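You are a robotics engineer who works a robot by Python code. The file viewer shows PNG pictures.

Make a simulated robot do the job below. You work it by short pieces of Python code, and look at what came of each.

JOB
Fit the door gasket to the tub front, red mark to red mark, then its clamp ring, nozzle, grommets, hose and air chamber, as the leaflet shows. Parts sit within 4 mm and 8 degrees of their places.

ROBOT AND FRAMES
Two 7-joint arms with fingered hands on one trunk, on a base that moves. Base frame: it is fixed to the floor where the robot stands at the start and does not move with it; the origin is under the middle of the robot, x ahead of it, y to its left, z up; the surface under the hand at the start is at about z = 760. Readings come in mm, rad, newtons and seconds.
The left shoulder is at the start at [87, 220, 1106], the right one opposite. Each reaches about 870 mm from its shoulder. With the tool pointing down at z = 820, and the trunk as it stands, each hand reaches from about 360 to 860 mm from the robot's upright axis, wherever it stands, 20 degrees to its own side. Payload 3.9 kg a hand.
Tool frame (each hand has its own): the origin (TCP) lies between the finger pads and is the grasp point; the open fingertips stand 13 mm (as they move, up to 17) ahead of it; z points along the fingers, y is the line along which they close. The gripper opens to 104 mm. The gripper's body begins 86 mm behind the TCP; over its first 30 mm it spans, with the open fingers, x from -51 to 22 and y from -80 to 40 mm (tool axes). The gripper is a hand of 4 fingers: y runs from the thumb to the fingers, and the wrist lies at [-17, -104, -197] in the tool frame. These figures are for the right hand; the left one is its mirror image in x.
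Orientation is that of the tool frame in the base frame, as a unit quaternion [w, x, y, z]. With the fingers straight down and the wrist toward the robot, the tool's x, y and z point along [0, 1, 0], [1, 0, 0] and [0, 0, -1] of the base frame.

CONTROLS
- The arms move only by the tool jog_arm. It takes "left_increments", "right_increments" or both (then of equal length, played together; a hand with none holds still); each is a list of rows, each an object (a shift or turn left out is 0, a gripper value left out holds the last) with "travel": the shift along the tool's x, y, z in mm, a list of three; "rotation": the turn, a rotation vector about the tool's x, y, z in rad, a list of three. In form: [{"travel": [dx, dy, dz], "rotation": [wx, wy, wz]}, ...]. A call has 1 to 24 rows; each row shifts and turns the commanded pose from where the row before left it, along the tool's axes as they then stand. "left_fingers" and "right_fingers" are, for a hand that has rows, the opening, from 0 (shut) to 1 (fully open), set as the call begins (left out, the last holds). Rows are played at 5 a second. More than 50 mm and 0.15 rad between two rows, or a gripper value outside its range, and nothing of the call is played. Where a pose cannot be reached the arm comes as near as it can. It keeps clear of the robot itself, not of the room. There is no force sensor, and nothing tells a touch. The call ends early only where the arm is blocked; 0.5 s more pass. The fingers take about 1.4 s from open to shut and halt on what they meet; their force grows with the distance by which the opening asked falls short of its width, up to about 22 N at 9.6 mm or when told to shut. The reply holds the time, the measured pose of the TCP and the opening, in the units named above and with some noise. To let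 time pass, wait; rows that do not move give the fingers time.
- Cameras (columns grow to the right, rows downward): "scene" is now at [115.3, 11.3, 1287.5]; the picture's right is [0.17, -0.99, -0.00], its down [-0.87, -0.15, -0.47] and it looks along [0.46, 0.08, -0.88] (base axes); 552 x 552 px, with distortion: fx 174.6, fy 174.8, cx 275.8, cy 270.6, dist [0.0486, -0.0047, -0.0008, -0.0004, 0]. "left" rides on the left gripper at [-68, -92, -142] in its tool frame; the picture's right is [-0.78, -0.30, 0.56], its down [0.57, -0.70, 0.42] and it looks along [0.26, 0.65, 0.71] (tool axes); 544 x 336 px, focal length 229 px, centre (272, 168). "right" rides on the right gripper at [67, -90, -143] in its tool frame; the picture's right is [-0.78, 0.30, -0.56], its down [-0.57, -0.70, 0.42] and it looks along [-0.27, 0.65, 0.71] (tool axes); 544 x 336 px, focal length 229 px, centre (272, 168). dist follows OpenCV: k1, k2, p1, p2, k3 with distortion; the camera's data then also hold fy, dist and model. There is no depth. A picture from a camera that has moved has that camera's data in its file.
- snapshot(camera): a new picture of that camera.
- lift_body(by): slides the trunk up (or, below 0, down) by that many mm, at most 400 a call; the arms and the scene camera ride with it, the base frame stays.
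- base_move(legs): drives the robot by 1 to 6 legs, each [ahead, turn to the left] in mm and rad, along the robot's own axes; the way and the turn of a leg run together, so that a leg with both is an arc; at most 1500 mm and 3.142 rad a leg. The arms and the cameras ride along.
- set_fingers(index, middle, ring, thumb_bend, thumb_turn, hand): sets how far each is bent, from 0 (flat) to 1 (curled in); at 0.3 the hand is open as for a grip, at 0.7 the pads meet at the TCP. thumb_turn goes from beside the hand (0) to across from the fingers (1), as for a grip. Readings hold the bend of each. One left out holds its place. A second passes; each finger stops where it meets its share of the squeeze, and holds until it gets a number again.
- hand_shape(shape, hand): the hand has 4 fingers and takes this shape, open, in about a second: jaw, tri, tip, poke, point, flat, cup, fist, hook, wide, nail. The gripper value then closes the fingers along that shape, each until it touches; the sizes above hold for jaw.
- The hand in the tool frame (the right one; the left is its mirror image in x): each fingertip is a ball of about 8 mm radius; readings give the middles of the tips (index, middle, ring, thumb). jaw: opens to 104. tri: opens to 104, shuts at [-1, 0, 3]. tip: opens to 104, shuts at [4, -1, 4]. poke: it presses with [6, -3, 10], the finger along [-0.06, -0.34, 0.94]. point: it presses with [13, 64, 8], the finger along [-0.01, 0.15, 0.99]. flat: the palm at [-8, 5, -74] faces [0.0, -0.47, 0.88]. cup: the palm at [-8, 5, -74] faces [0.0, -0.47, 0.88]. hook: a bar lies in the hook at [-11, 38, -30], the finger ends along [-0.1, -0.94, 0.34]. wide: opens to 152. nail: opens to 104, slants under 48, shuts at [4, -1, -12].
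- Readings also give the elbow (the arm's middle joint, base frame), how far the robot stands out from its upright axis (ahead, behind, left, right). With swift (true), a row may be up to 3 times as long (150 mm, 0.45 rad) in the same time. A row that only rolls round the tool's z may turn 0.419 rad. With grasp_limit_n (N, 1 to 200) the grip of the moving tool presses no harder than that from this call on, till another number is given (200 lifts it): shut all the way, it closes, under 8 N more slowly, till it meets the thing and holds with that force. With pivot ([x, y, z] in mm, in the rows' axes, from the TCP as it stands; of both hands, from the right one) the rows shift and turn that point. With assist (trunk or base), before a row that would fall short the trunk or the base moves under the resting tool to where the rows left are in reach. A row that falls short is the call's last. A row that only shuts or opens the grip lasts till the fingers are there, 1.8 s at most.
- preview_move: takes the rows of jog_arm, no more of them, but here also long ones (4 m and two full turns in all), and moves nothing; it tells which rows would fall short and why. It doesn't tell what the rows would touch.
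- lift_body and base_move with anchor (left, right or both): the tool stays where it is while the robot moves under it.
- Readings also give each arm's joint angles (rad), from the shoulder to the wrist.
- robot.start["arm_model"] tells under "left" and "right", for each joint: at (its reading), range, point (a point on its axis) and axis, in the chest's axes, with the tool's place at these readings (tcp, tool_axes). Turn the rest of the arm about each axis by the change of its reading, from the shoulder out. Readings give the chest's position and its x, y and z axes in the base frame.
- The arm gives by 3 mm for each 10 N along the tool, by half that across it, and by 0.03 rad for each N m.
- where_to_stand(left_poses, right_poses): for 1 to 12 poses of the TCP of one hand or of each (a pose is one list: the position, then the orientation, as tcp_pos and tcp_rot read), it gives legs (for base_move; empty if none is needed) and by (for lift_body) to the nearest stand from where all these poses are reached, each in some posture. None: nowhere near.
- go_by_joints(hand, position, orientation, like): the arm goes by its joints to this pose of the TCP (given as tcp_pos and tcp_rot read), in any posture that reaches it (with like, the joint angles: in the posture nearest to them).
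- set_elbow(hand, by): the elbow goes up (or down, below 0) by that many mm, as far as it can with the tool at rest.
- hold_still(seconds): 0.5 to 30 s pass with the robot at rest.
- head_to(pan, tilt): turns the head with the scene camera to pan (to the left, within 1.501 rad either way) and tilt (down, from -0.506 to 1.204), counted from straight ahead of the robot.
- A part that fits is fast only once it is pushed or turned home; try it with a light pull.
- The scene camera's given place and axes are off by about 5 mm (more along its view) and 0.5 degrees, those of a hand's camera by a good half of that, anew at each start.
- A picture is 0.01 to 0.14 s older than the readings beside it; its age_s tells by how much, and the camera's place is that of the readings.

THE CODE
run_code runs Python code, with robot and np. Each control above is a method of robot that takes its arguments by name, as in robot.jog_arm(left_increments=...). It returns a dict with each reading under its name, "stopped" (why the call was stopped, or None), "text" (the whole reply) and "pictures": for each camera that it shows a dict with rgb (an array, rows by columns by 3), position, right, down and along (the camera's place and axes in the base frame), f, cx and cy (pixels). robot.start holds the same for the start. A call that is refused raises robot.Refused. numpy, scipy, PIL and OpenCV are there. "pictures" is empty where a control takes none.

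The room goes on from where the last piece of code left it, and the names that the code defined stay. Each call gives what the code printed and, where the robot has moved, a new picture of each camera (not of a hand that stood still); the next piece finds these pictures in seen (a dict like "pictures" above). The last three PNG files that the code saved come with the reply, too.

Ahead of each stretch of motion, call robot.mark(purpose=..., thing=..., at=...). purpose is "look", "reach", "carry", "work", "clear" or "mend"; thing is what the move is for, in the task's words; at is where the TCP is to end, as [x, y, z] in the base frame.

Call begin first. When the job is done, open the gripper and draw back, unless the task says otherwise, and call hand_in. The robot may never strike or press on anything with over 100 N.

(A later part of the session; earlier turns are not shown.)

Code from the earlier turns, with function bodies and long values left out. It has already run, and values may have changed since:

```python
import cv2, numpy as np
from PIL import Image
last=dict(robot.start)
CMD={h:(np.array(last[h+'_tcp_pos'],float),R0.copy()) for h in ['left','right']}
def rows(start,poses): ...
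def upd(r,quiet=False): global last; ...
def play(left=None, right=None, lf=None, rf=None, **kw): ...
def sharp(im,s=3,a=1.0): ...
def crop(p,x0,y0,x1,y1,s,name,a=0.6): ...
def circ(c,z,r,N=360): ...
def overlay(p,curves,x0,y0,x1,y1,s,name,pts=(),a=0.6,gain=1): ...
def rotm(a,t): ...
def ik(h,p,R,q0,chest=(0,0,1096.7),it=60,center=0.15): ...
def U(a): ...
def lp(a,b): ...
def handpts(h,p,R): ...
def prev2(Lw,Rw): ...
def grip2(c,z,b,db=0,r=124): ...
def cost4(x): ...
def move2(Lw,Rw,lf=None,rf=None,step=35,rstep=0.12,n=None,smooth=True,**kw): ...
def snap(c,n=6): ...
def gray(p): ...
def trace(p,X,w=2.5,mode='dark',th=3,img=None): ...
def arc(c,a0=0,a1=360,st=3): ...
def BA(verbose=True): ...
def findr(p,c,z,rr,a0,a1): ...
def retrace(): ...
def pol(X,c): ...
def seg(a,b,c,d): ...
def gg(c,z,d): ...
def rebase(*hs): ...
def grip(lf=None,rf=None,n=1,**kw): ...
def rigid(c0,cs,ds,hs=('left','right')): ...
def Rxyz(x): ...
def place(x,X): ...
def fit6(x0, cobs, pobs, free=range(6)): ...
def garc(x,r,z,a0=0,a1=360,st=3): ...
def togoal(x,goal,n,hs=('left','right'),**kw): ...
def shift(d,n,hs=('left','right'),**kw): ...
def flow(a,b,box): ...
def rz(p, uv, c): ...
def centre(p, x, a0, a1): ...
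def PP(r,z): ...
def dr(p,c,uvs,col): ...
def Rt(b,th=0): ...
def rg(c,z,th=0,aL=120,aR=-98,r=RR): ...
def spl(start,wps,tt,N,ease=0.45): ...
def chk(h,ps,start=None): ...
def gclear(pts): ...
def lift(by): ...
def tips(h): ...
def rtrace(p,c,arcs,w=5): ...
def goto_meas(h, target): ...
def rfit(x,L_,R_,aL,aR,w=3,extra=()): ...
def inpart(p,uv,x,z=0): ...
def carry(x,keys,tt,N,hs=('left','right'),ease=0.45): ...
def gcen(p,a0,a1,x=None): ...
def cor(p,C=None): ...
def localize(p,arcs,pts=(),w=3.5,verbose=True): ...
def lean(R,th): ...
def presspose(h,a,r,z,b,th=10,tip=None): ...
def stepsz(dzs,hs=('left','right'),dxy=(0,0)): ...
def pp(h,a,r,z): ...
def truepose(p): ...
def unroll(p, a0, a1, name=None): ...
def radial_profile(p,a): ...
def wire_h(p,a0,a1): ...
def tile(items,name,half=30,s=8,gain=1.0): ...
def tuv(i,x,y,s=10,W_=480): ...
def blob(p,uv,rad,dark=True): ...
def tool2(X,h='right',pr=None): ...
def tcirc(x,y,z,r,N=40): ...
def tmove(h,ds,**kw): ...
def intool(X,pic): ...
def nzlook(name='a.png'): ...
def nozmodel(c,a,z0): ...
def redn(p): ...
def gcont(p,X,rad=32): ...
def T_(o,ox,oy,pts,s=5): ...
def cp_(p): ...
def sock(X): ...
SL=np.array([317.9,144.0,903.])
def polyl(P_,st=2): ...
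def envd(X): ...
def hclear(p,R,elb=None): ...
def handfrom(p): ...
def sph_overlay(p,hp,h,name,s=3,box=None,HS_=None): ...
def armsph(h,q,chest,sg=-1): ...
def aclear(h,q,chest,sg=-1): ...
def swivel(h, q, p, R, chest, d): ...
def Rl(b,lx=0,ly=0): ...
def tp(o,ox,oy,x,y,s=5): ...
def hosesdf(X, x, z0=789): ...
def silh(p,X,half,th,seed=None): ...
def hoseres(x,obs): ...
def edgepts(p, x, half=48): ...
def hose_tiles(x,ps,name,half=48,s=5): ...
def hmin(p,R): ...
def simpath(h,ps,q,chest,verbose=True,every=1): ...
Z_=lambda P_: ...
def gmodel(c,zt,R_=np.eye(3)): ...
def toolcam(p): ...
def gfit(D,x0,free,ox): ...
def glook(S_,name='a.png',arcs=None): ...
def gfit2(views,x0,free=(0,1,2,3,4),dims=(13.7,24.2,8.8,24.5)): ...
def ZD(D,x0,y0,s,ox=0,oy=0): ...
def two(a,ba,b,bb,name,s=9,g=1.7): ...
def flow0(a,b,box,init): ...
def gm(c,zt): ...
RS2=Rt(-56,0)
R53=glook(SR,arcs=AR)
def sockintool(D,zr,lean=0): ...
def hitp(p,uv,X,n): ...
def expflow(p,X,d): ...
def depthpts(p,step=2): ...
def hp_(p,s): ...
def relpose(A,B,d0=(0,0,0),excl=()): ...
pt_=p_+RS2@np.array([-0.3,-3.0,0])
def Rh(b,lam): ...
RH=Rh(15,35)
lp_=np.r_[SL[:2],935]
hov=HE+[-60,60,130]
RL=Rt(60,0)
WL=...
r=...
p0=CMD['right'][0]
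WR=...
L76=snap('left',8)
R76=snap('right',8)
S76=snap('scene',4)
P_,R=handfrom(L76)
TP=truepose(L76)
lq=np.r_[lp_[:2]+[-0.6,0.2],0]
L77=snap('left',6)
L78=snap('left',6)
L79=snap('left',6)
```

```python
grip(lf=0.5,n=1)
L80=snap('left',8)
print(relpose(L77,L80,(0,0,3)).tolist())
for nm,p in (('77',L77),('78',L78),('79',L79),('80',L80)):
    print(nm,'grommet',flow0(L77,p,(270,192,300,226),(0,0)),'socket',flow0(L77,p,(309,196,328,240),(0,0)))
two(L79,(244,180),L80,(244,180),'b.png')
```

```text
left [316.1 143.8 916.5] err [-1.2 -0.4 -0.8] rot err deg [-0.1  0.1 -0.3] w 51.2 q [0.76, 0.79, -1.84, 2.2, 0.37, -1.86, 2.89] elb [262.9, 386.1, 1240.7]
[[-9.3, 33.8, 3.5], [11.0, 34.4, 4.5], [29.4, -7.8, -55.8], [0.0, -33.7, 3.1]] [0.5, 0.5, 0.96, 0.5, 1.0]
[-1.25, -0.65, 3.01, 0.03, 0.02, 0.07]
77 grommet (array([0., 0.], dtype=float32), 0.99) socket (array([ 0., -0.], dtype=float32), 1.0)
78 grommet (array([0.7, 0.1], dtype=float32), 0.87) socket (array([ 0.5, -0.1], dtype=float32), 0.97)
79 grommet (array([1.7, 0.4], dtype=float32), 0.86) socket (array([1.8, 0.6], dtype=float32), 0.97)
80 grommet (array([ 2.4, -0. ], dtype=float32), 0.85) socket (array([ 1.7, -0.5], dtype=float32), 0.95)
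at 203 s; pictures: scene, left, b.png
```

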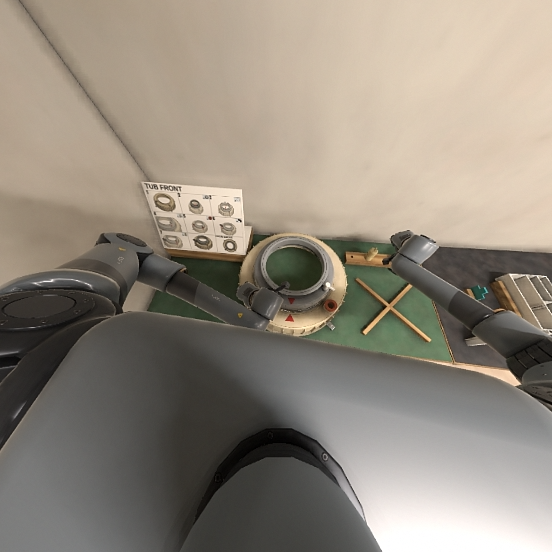

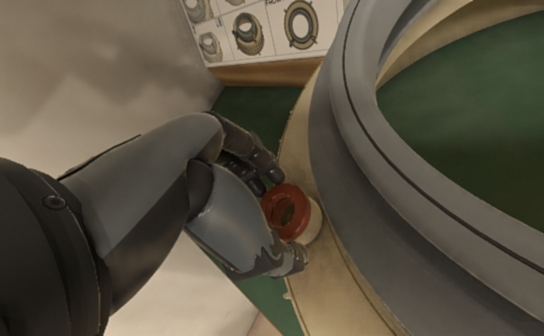

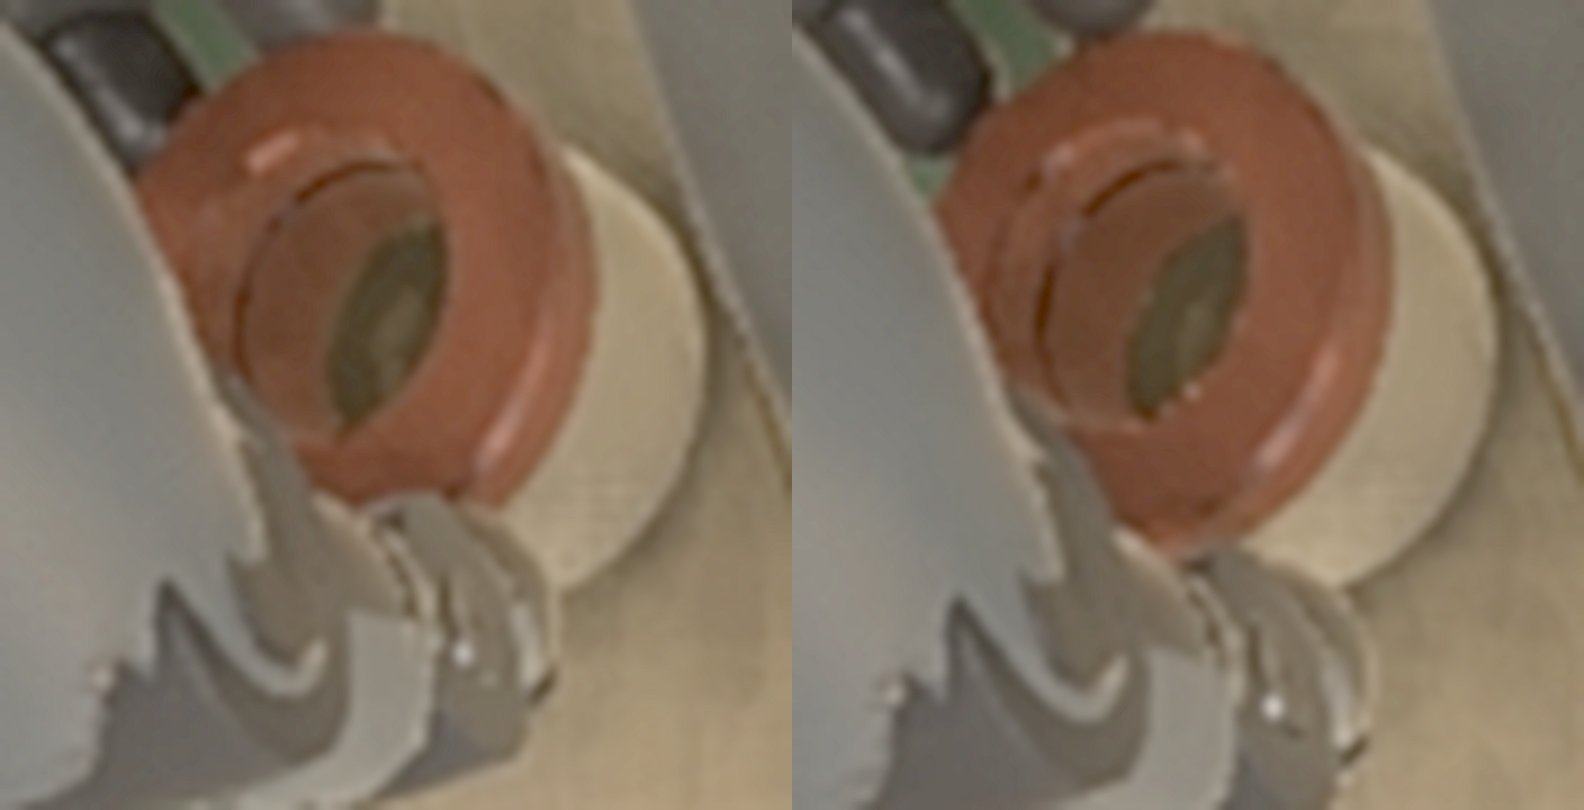

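```python
lq=lq+np.array([0.6,0.6,0])
play(left=[(lq+[0,0,z],RL) for z in (913,)])
grip(lf=0,n=1,grasp_limit_n=2)
L81=snap('left',6)
play(left=[(lq+[0,0,z],RL) for z in (915,917,919,920.5)])
L82=snap('left',6);print(last['left_fingertips'])
print([relpose(L77,p,(0,0,d)).tolist() for p,d in ((L81,0),(L82,6))])
print('grommet',flow0(L81,L82,(270,192,300,226),(1,0)),'socket',flow0(L81,L82,(309,196,328,240),(3,1)))
two(L81,(244,180),L82,(244,180),'b.png')
```

```text
left [317.3 144.5 910.8] err [-0.6 -0.3 -2.2] rot err deg [ 0.   0.  -0.3] w 51.5 q [0.76, 0.79, -1.85, 2.18, 0.36, -1.85, 2.89] elb [263.4, 386.4, 1238.2]
left [317.6 144.9 910.6] err [-0.3  0.1 -2.4] rot err deg [ 0.   0.  -0.3] w 43.7 q [0.76, 0.79, -1.85, 2.18, 0.36, -1.85, 2.89] elb [259.7, 384.3, 1240.5]
[[-9.2, 29.5, 4.0], [11.1, 30.5, 4.0], [30.2, -7.2, -57.4], [-0.4, -30.3, 2.5]] [0.53, 0.53, 0.97, 0.53, 1.0]
left [318.6 144.5 919.1] err [ 0.7 -0.3 -1.4] rot err deg [ 0.   0.  -0.3] w 43.4 q [0.76, 0.8, -1.84, 2.2, 0.37, -1.87, 2.89] elb [262.6, 388.7, 1239.9]
[[-9.4, 28.9, 3.8], [11.1, 30.5, 4.0], [30.2, -7.2, -57.4], [-0.4, -30.3, 2.5]]
[[0.18, 0.69, -1.71, -0.01, -0.03, -0.01], [0.62, 0.71, 5.8, 0.07, 0.0, 0.02]]
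grommet (array([0.9, 0.9], dtype=float32), 0.37) socket (array([3.3, 2.9], dtype=float32), 0.94)
at 206 s; pictures: scene, left, b.png
```

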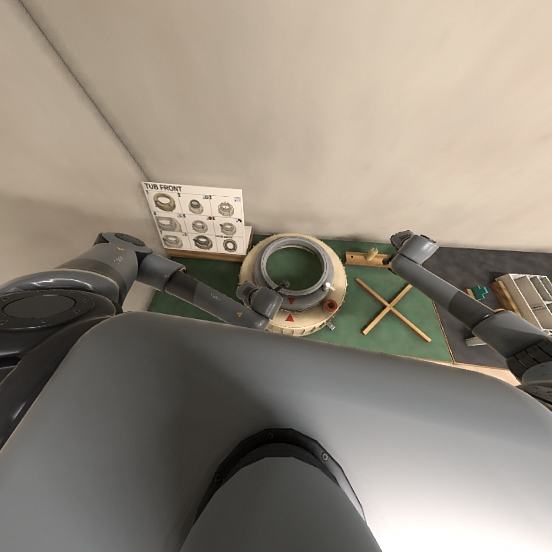

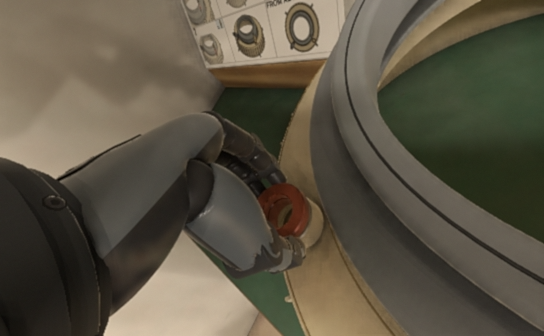

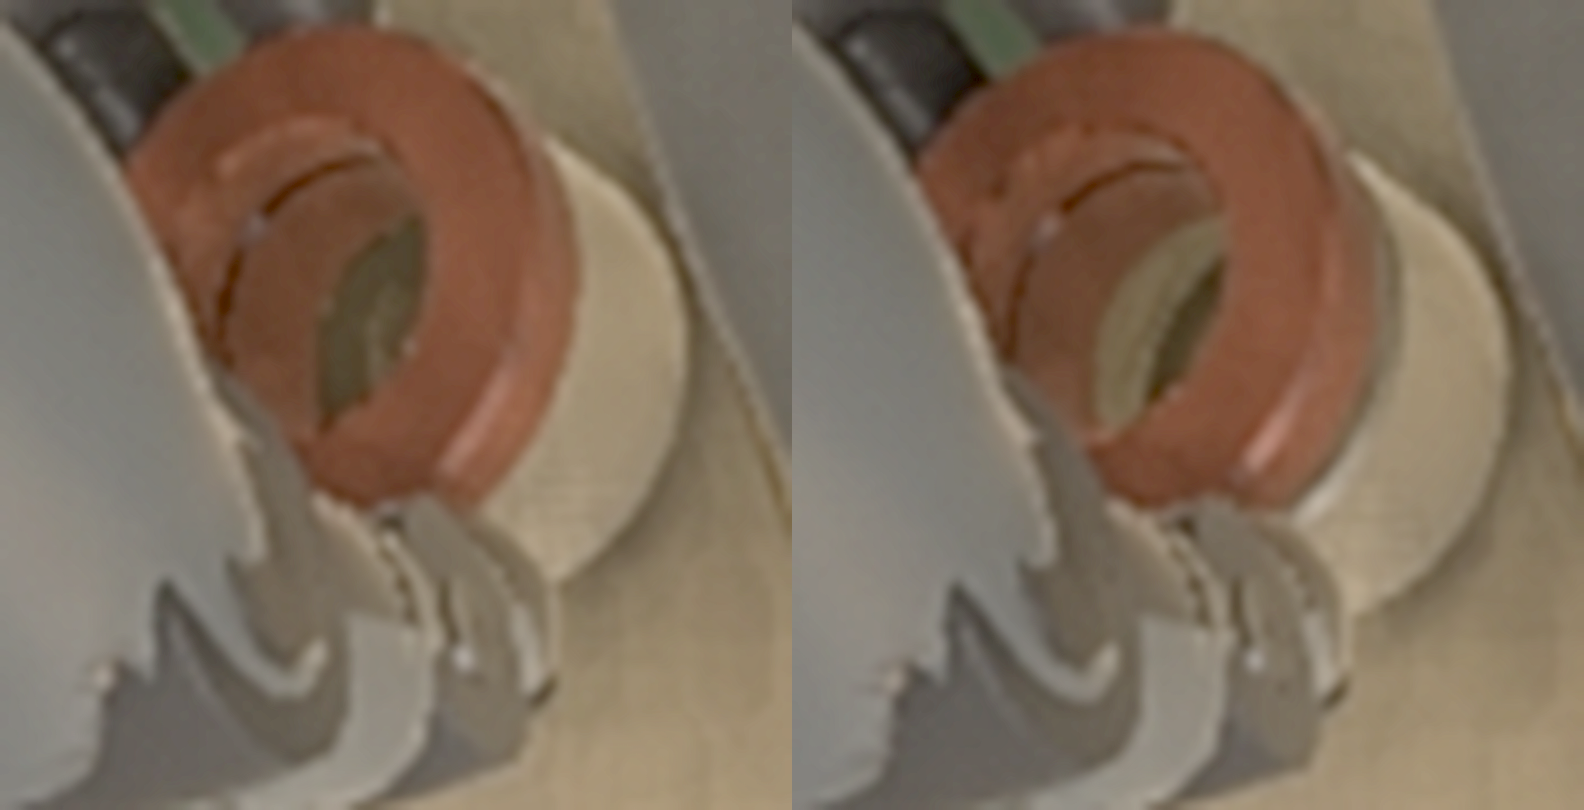

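```python
robot.mark(purpose='work',thing='press the first grommet home from above',at=[float(SL[0]),float(SL[1]),924])
play(left=[(lq+[0,0,z],RL) for z in (917,913.5)])
lt=lq+RL@np.array([0.3,-0.8,0])
play(left=[(lq+[0,0,913.5],RL),(lq+[0,0,920],RL),(lt+[0,0,928],RL),(lt+[0,0,931.5],RL)],lf=0.48,grasp_limit_n=200)
play(left=[(lt+[0,0,z],RL) for z in (931.5,931.5,929,925,921,917.5,917.5)],lf=0.16)
L83=snap('left',6);print(last['left_fingertips'],relpose(L77,L83,(0,0,13)).tolist())
two(L77,(244,180),L83,(244,180),'b.png')
PK=np.array([372,347,1050.])
WL=spl((lt+[0,0,936],RL),[(lp_+[6,22,10],Rt(52)),([368,240,952],Rt(18)),([390,315,985],Rt(-14)),(PK,Rt(-30))],[0,.13,.46,.76,1],16,ease=0.2)
r=robot.preview_move(left_increments=rows(CMD['left'],[(lt+[0,0,936],RL)]+WL));print(r['text'][:200])
```

```text
left [316.5 144.9 912.9] err [-1.4  0.1 -0.6] rot err deg [ 0.   0.  -0.3] w 43.9 q [0.75, 0.79, -1.84, 2.18, 0.36, -1.85, 2.89] elb [261.2, 388.9, 1244.2]
left [318.3 143.8 929.3] err [ 1.1 -0.5 -2.2] rot err deg [ 0.   0.  -0.3] w 48.7 q [0.77, 0.81, -1.83, 2.24, 0.39, -1.89, 2.89] elb [266.9, 390.7, 1245.7]
left [317.  142.3 924.8] err [-0.2 -2.   7.3] rot err deg [-0.2 -0.7 -0.3] w 16.4 q [0.76, 0.8, -1.83, 2.22, 0.37, -1.88, 2.89] elb [260.1, 387.6, 1243.4]
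[[-7.8, 16.3, 3.9], [11.1, 15.7, 3.0], [29.8, -6.9, -55.4], [-1.2, -15.8, 3.6]] [0.29, -1.13, 12.12, -0.02, -0.66, 0.25]
every row is in reach
left fingertips at the last pose, as now bent (base frame): [[383.0, 331.0, 1045.0], [391.0, 348.0, 1046.0], [382.0, 376.0, 1105.0], [359.0, 354.0, 1046.0]]
at 212 s; pictures: scene, left, b.png
```

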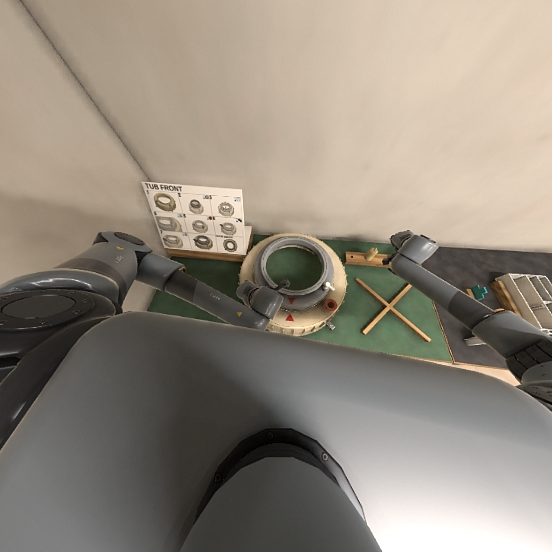

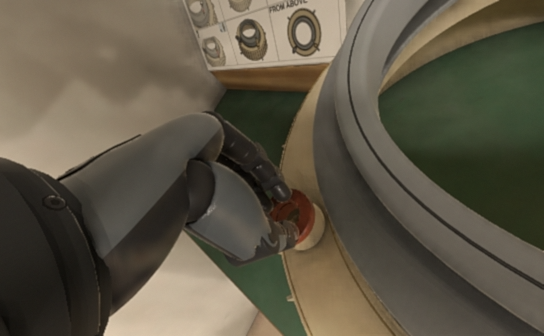

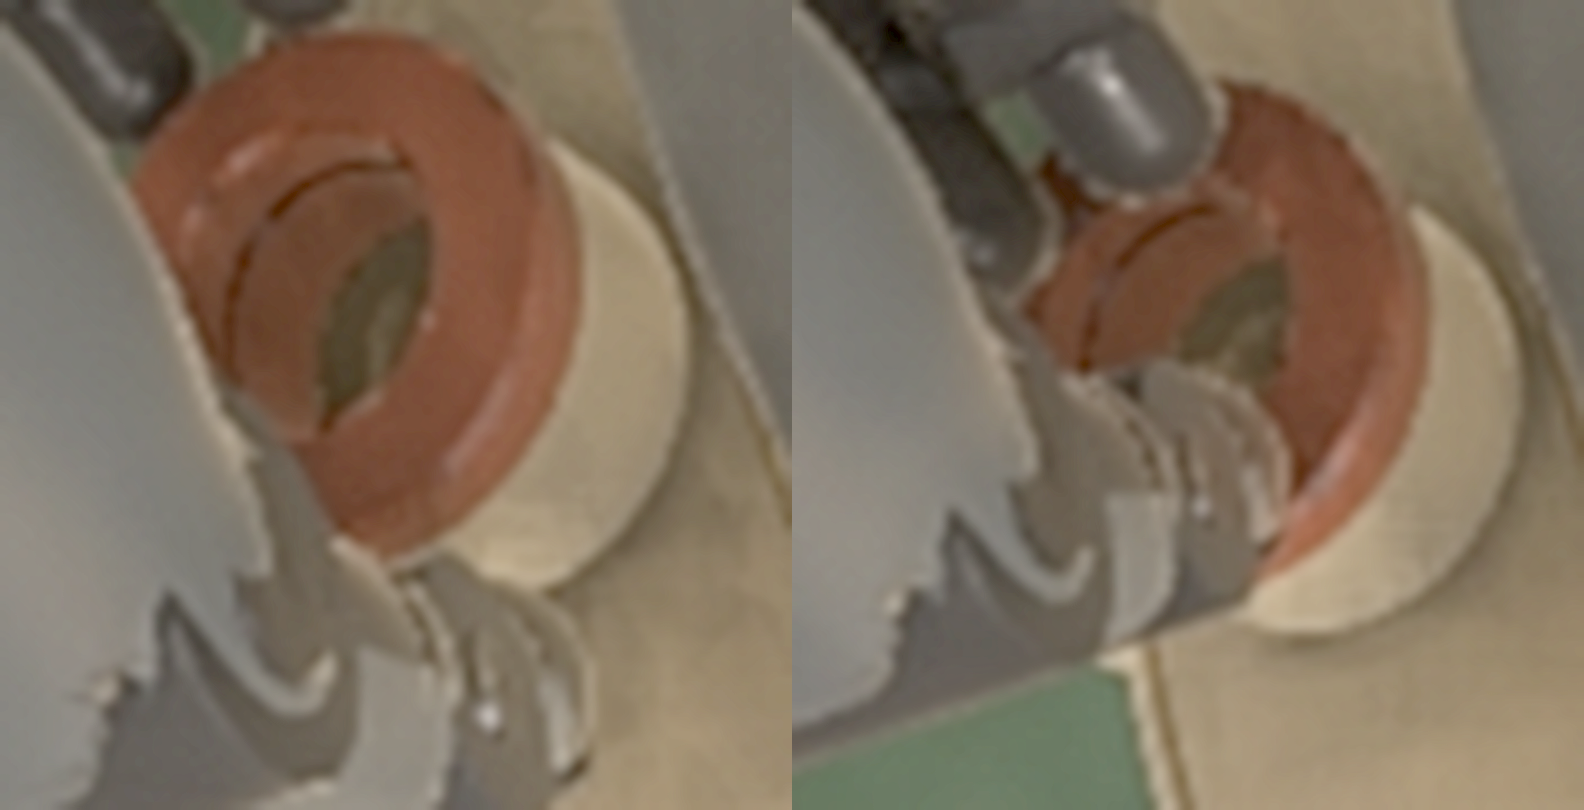

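```python
def ring3(c,n,r_,N=40):
    n=np.array(n,float)/np.linalg.norm(n);a=np.cross(n,[0.3,0.2,1.]);a/=np.linalg.norm(a);b=np.cross(n,a);t=np.linspace(0,2*np.pi,N,endpoint=False)[:,None];return np.array(c)+r_*(a*np.cos(t)+b*np.sin(t))
def hosec(x,z0=789):
    e=np.array(x[:3]);d=U(x[3])*np.cos(np.radians(x[4]))+[0,0,np.sin(np.radians(x[4]))]
    return [np.vstack([circ(e,z0,x[6],40)]),np.vstack([ring3(e+d*(x[7]+k*x[8]),d,x[9],50) for k in range(5)]),ring3(e+d*x[5],d,x[6]),ring3(e+d*9,d,x[6])]
xh=np.array([679.5,-495.7,815,-75,35,94,17.5,24,11.5,26])
overlay(cor(R76),hosec(xh),180,185,290,270,10,'a.png',gain=1.8)
CH=np.array([669,-374.7,789.])
overlay(cor(R76),[circ(CH,789,17,40),circ(CH,858,17,40),circ(CH,877,3,12)],125,100,225,170,10,'b.png',gain=1.3)
crop(R53,215,0,320,70,10,'c.png')
```

```text
at 212 s; pictures: a.png, b.png, c.png
```

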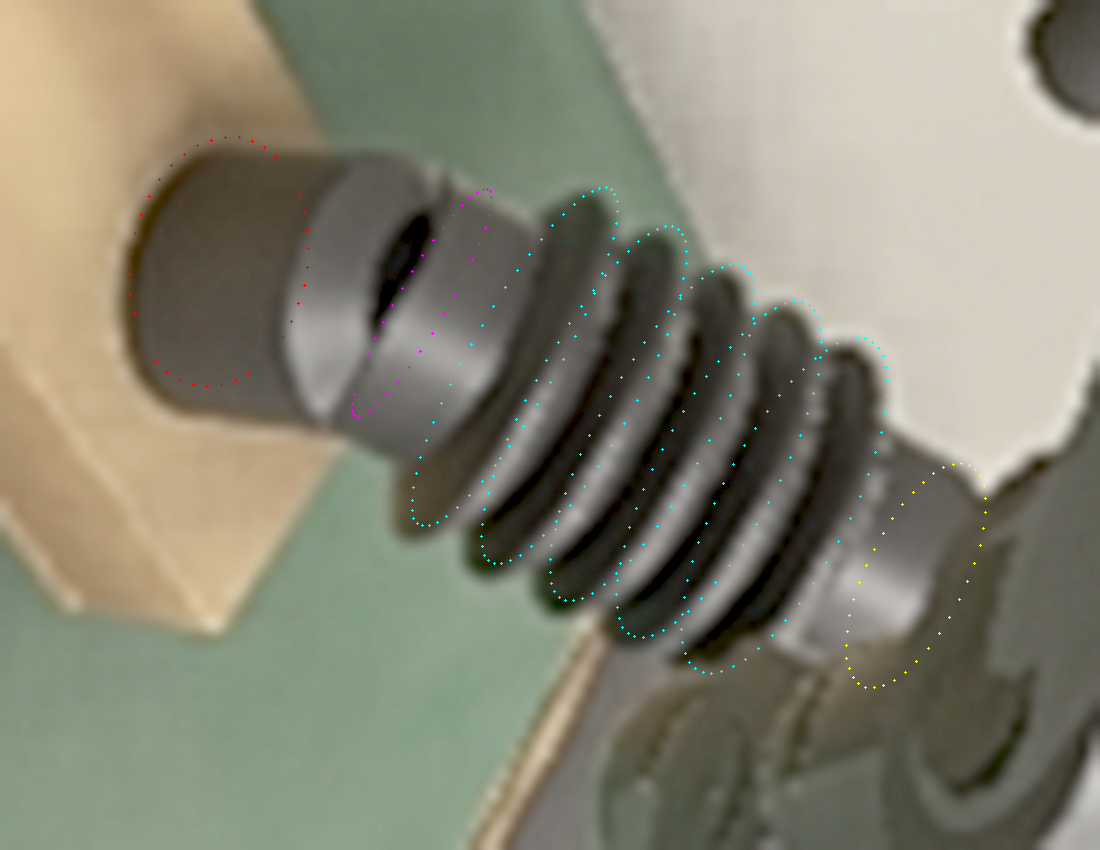

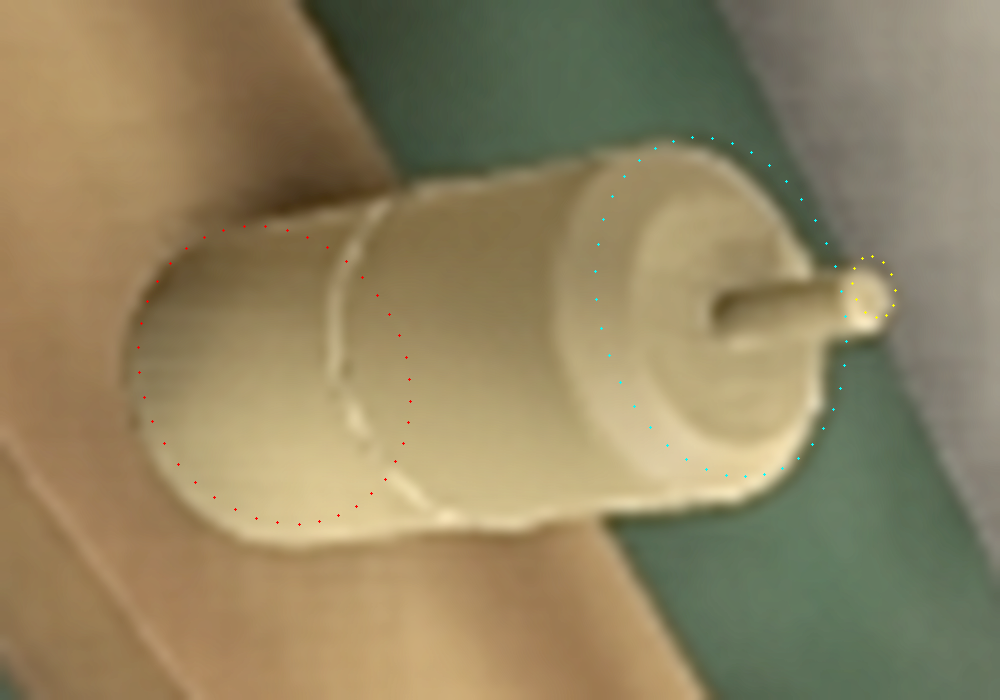

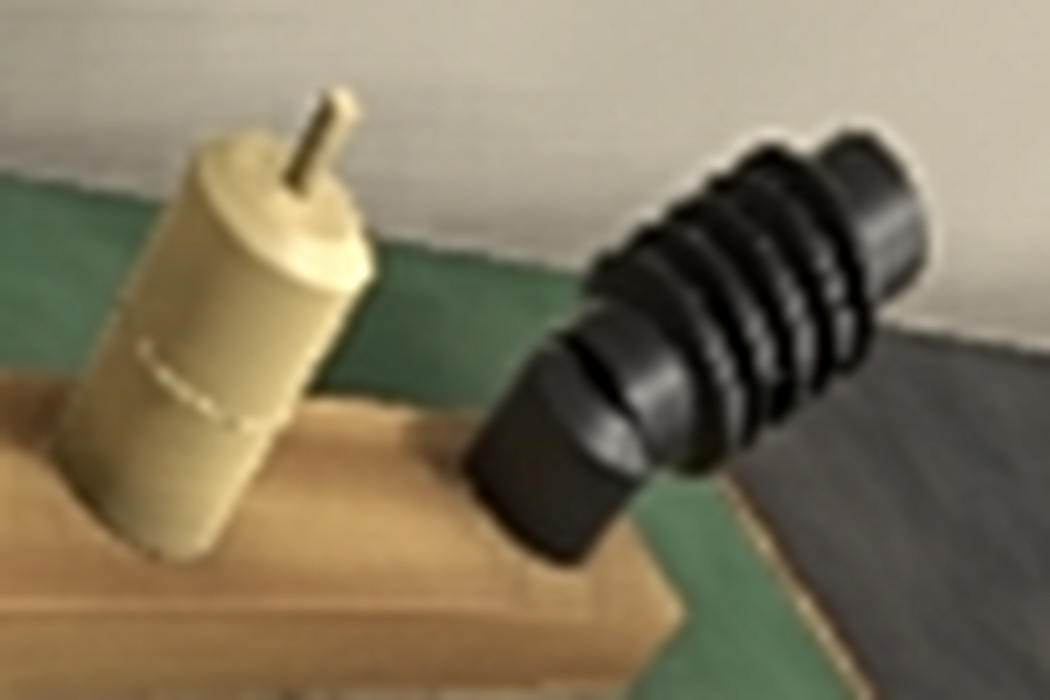

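```python
robot.mark(purpose='reach',thing='hose',at=[678,-496,818])
HE=np.array([678.2,-495.7,815.]);hv=HE+[2,-1.5,0]-RH[:,2]*20+[0,0,100]
WLL=[(lt+[0,0,926],RL),(lt+[0,0,936],RL)]+WL
WR=spl(CMD['right'],[(hv,RH)],[0,1],8)+[(hv,RH)]*10
r=robot.preview_move(right_increments=rows(CMD['right'],WR[:8]));print(r['text'][:100])
play(left=WLL,right=WR,rf=0.72)
lift(-75)
R84=snap('right',8);L84=snap('left',8);S84=snap('scene',4)
P_,R=handfrom(R84);print(P_,last['right_fingertips'])
xh[0]=678.2
overlay(cor(R84),hosec(xh),205,140,365,300,6,'a.png',gain=1.8,pts=tool2(last['right_fingertips'],pr=(P_,R)))
```

```text
every row is in reach
right fingertips at the last pose, as now bent (base frame): [[710.0, -470.0, 
left [ 373.6  345.3 1049.9] err [ 1.6 -1.7 -0.1] rot err deg [ 0.   0.  -0.3] w 17.2 q [-0.98, 1.52, 0.31, 2.38, 1.08, -0.44, 0.12] elb [-6.9, 505.7, 1413.9]
right [ 674.8 -485.1  933.7] err [-2.4  1.   2.3] rot err deg [0.2 0.1 0.1] w 74.6 q [0.52, 0.87, -0.9, 1.04, 0.19, -0.51, 0.46] elb [225.5, -416.2, 1231.9]
left [371.9 345.3 975.3] err [-0.1 -1.7  0.3] rot err deg [ 0.1 -0.1 -0.3] w 17.2 q [-0.97, 1.52, 0.3, 2.38, 1.08, -0.44, 0.12] elb [-6.6, 506.3, 1334.5]
right [ 674.5 -485.   860.1] err [-2.7  1.1  3.7] rot err deg [ 0.1 -0.   0. ] w 74.6 q [0.53, 0.88, -0.92, 1.04, 0.19, -0.51, 0.48] elb [224.6, -416.2, 1159.6]
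chest [-0.7, -1.0, 1318.5]
[ 675.8 -486.1  859.6] [[11.5, 44.6, 4.3], [-11.5, 45.1, 4.4], [-30.5, -6.9, -54.5], [0.4, -46.2, 3.3]]
at 220 s; pictures: scene, right, left, a.png
```

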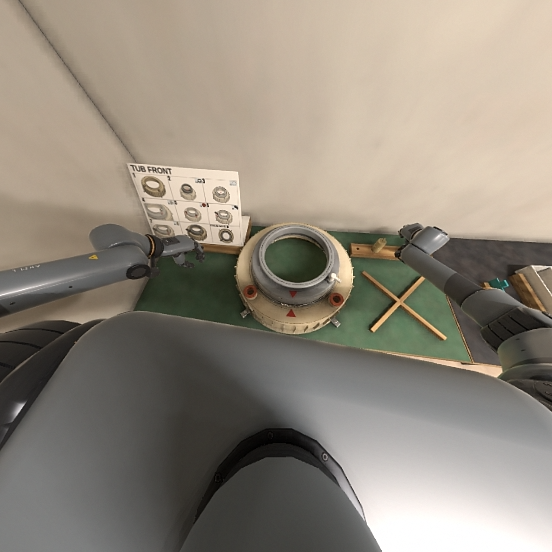

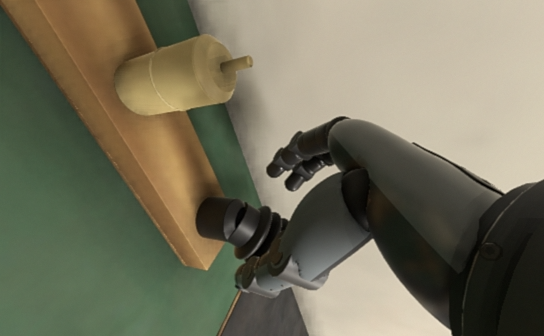

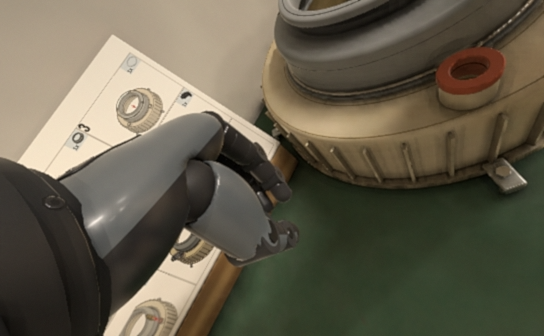

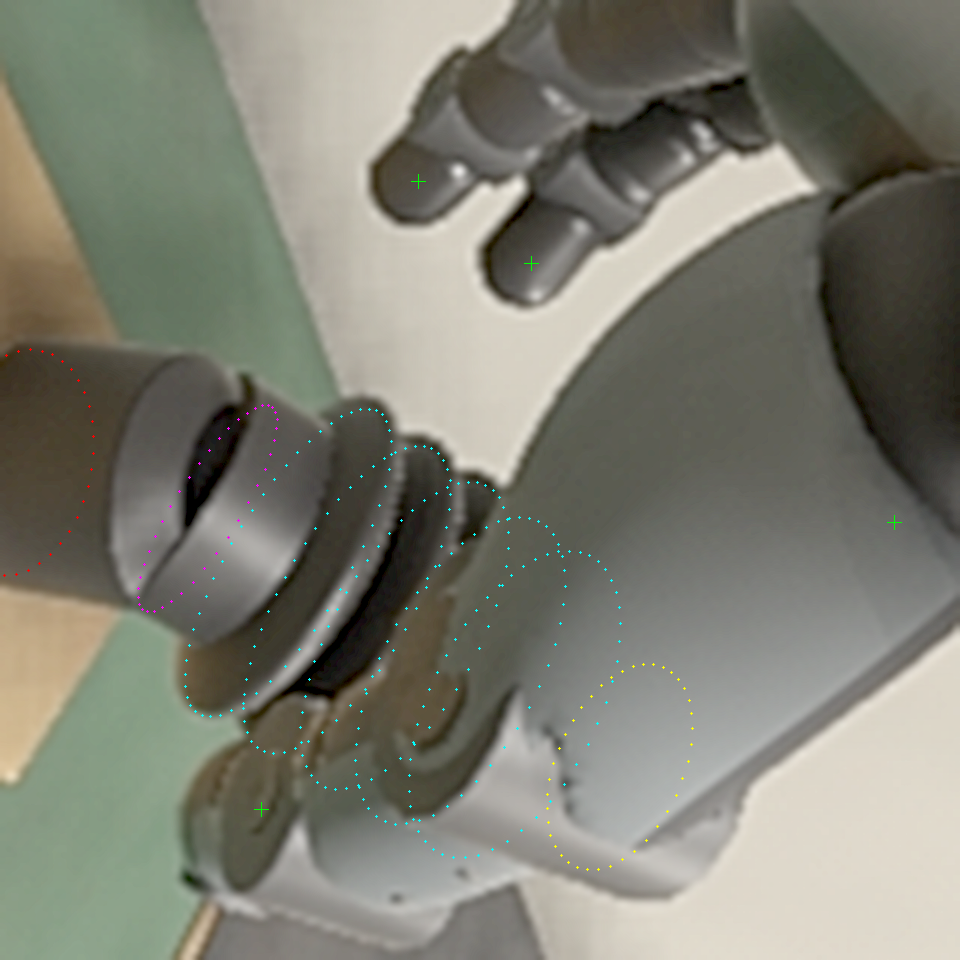

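```python
HE=np.array([678.5,-495.7,815.]);xh=np.array([*HE,-75,35,94,18.6,24,11.5,27])
gh=HE+RH@np.array([1,0.5,-1.7])+[1.6,-0.5,-3.2]
W=spl(CMD['right'],[(gh-RH[:,2]*14+[0,0,4],RH),(gh,RH)],[0,.6,1],5)
play(right=W)
R85=snap('right',8);P_,R=handfrom(R85);print(P_,'elbow in tool',(HE-P_)@R)
overlay(cor(R85),hosec(xh),205,140,365,300,6,'a.png',gain=1.8,pts=tool2(last['right_fingertips'],pr=(P_,R)))
```

```text
right [ 677.9 -492.4  815.2] err [-2.2  1.9  2.6] rot err deg [ 0.1 -0.   0. ] w 74.6 q [0.56, 0.74, -0.92, 0.77, 0.11, -0.36, 0.5] elb [240.7, -381.4, 1137.7]
[ 677.5 -494.7  815.4] elbow in tool [-0.8  0.7  1.1]
at 222 s; pictures: scene, right, a.png
```

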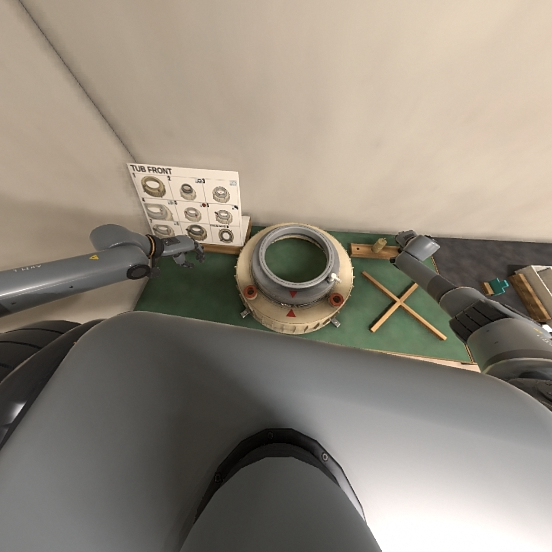

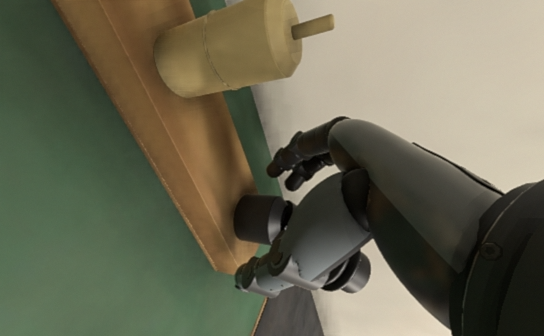

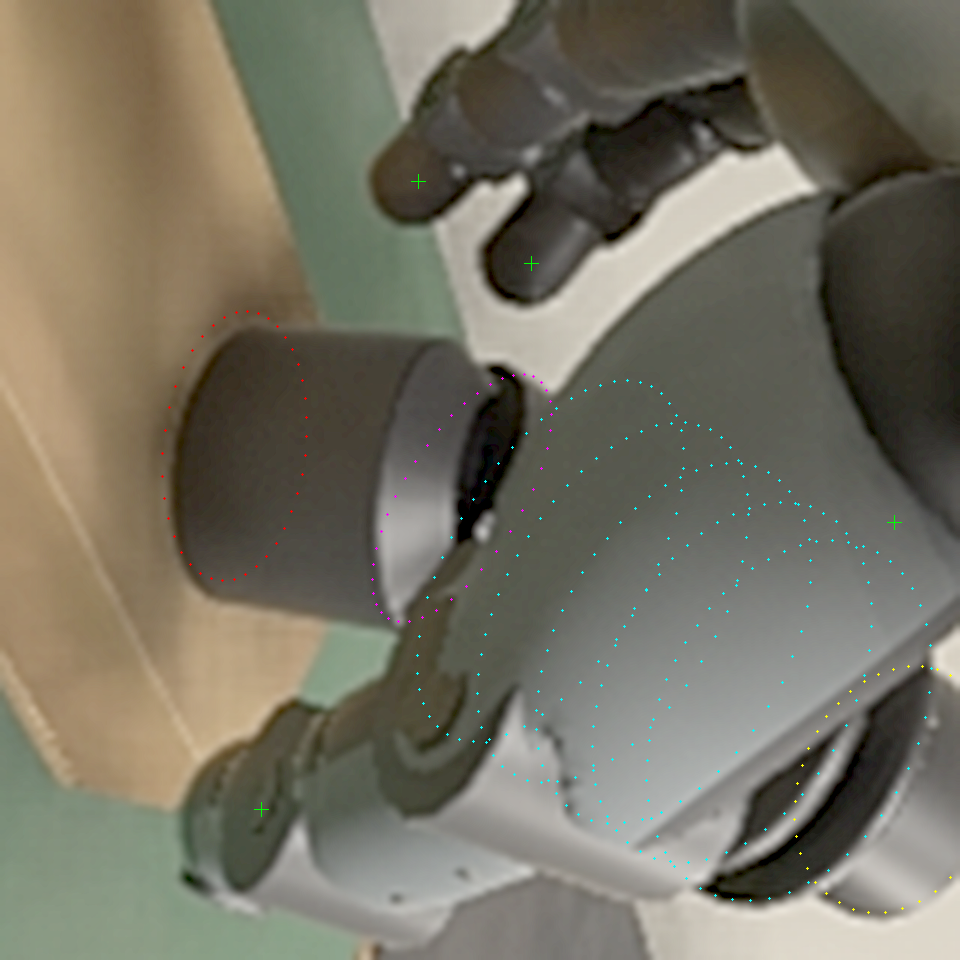

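```python
CH=np.array([668.3,-375,789.])
for p,nm in ((R84,'a.png'),(R85,'b.png')):
    overlay(cor(p),hosec(xh)+[circ(CH,789,18,40),np.vstack([circ(CH,853,18,40),circ(CH,877,3,12)])],100,0,390,310,4,nm,gain=1.5)
```

```text
at 222 s; pictures: a.png, b.png
```

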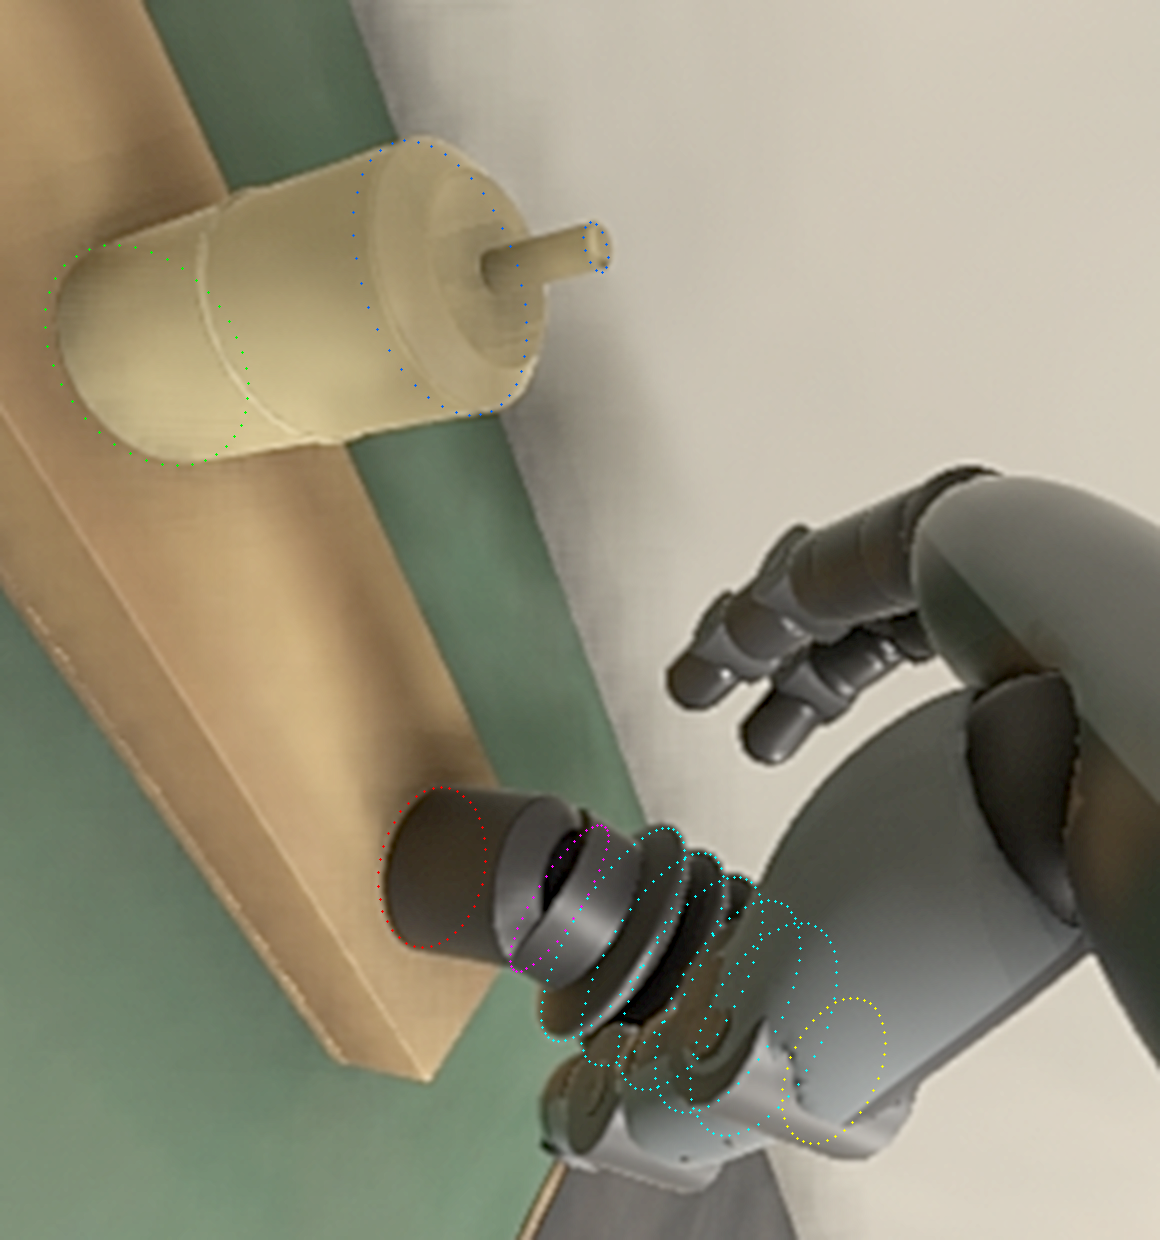

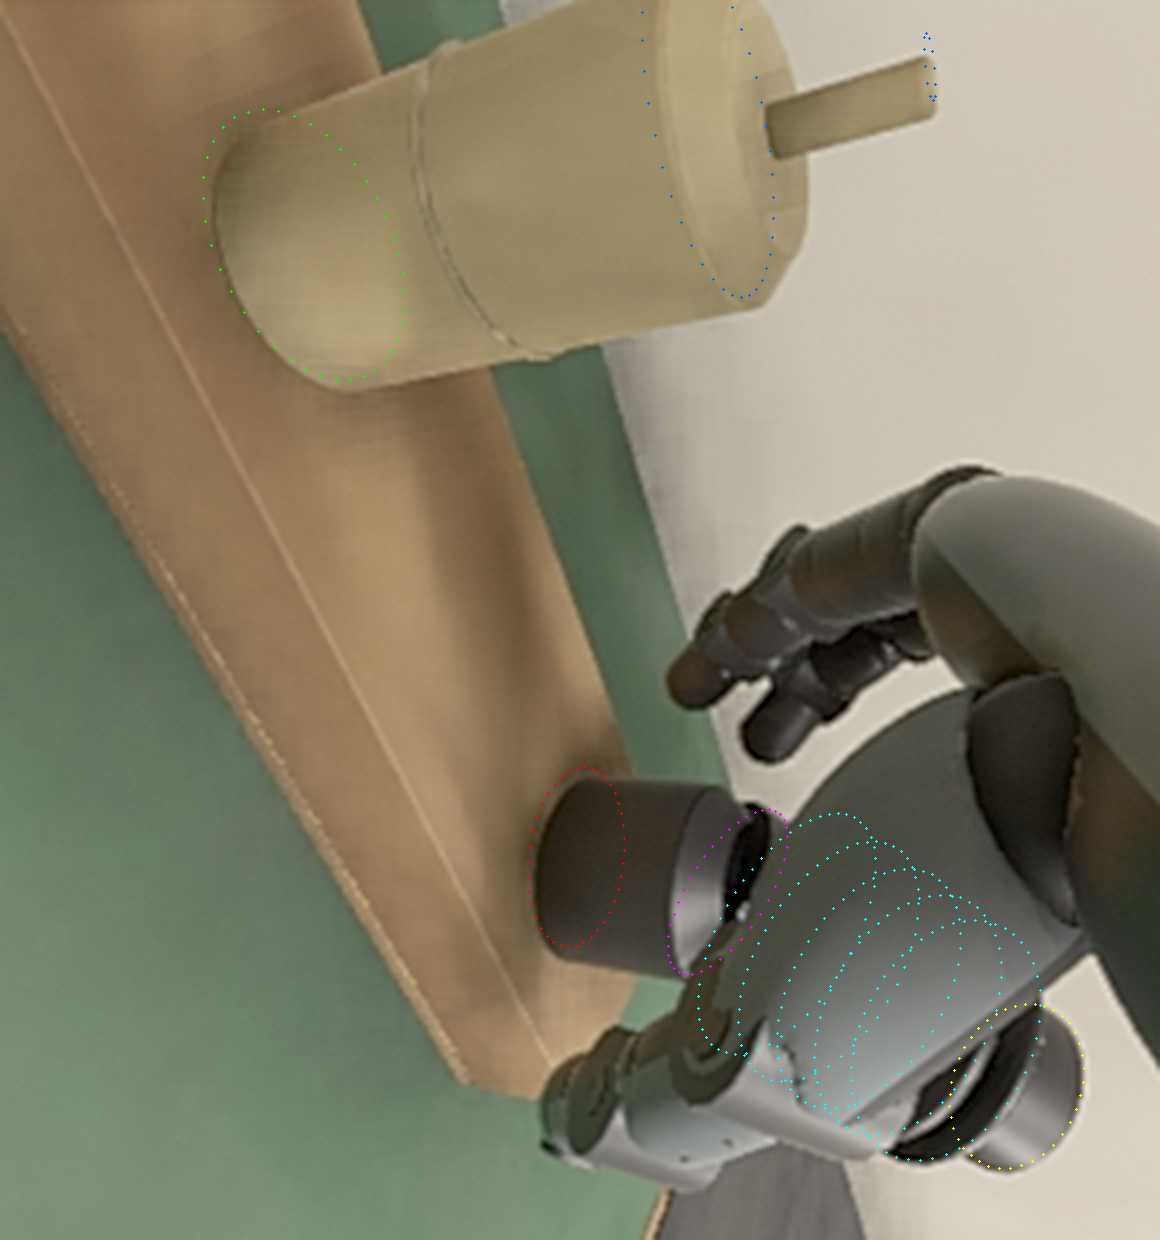

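```python
grip(rf=0,grasp_limit_n=22)
R86=snap('right',8)
robot.mark(purpose='carry',thing='hose to the left grommet',at=[float(SL[0]),float(SL[1]),938])
stepsz([4,10,18,28,40],hs=('right',))
R87=snap('right',8);print(last['right_fingertips'],flow(R86,R87,(240,190,275,240)),flow(R86,R87,(335,255,372,295)))
ims=[]
for p in (R85,R86,R87):
    im=sharp(cv2.resize(np.ascontiguousarray(p['rgb'][170:310,195:385]),None,fx=3,fy=3,interpolation=cv2.INTER_LANCZOS4),3,.6);ims.append((255*(im/255.)**(1/1.7)).astype(np.uint8))
Image.fromarray(np.hstack(ims)).save('a.png')
crop(R87,165,170,300,280,9,'b.png')
```

```text
right [ 677.8 -492.5  815.2] err [-2.3  1.8  2.6] rot err deg [ 0.1 -0.   0. ] w 29.8 q [0.56, 0.73, -0.92, 0.77, 0.11, -0.36, 0.5] elb [242.4, -384.2, 1141.8]
[[8.6, 21.0, 4.3], [-10.5, 22.7, 3.8], [-30.1, -6.7, -57.2], [0.2, -25.6, 3.1]] [0.6, 0.59, 0.98, 0.6, 1.0]
right [ 679.  -493.9  853.9] err [-1.1  0.4  1.3] rot err deg [ 0.1 -0.   0. ] w 27.9 q [0.55, 0.86, -0.92, 0.98, 0.2, -0.47, 0.46] elb [231.0, -408.0, 1159.9]
[[8.6, 21.0, 4.3], [-10.6, 22.4, 4.2], [-30.6, -5.4, -63.7], [-0.5, -26.3, 2.2]] ([-0.12999999523162842, -0.4399999976158142], 0.88) ([-1.2999999523162842, 1.75], 0.98)
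at 226 s; pictures: scene, right, a.png, b.png
```

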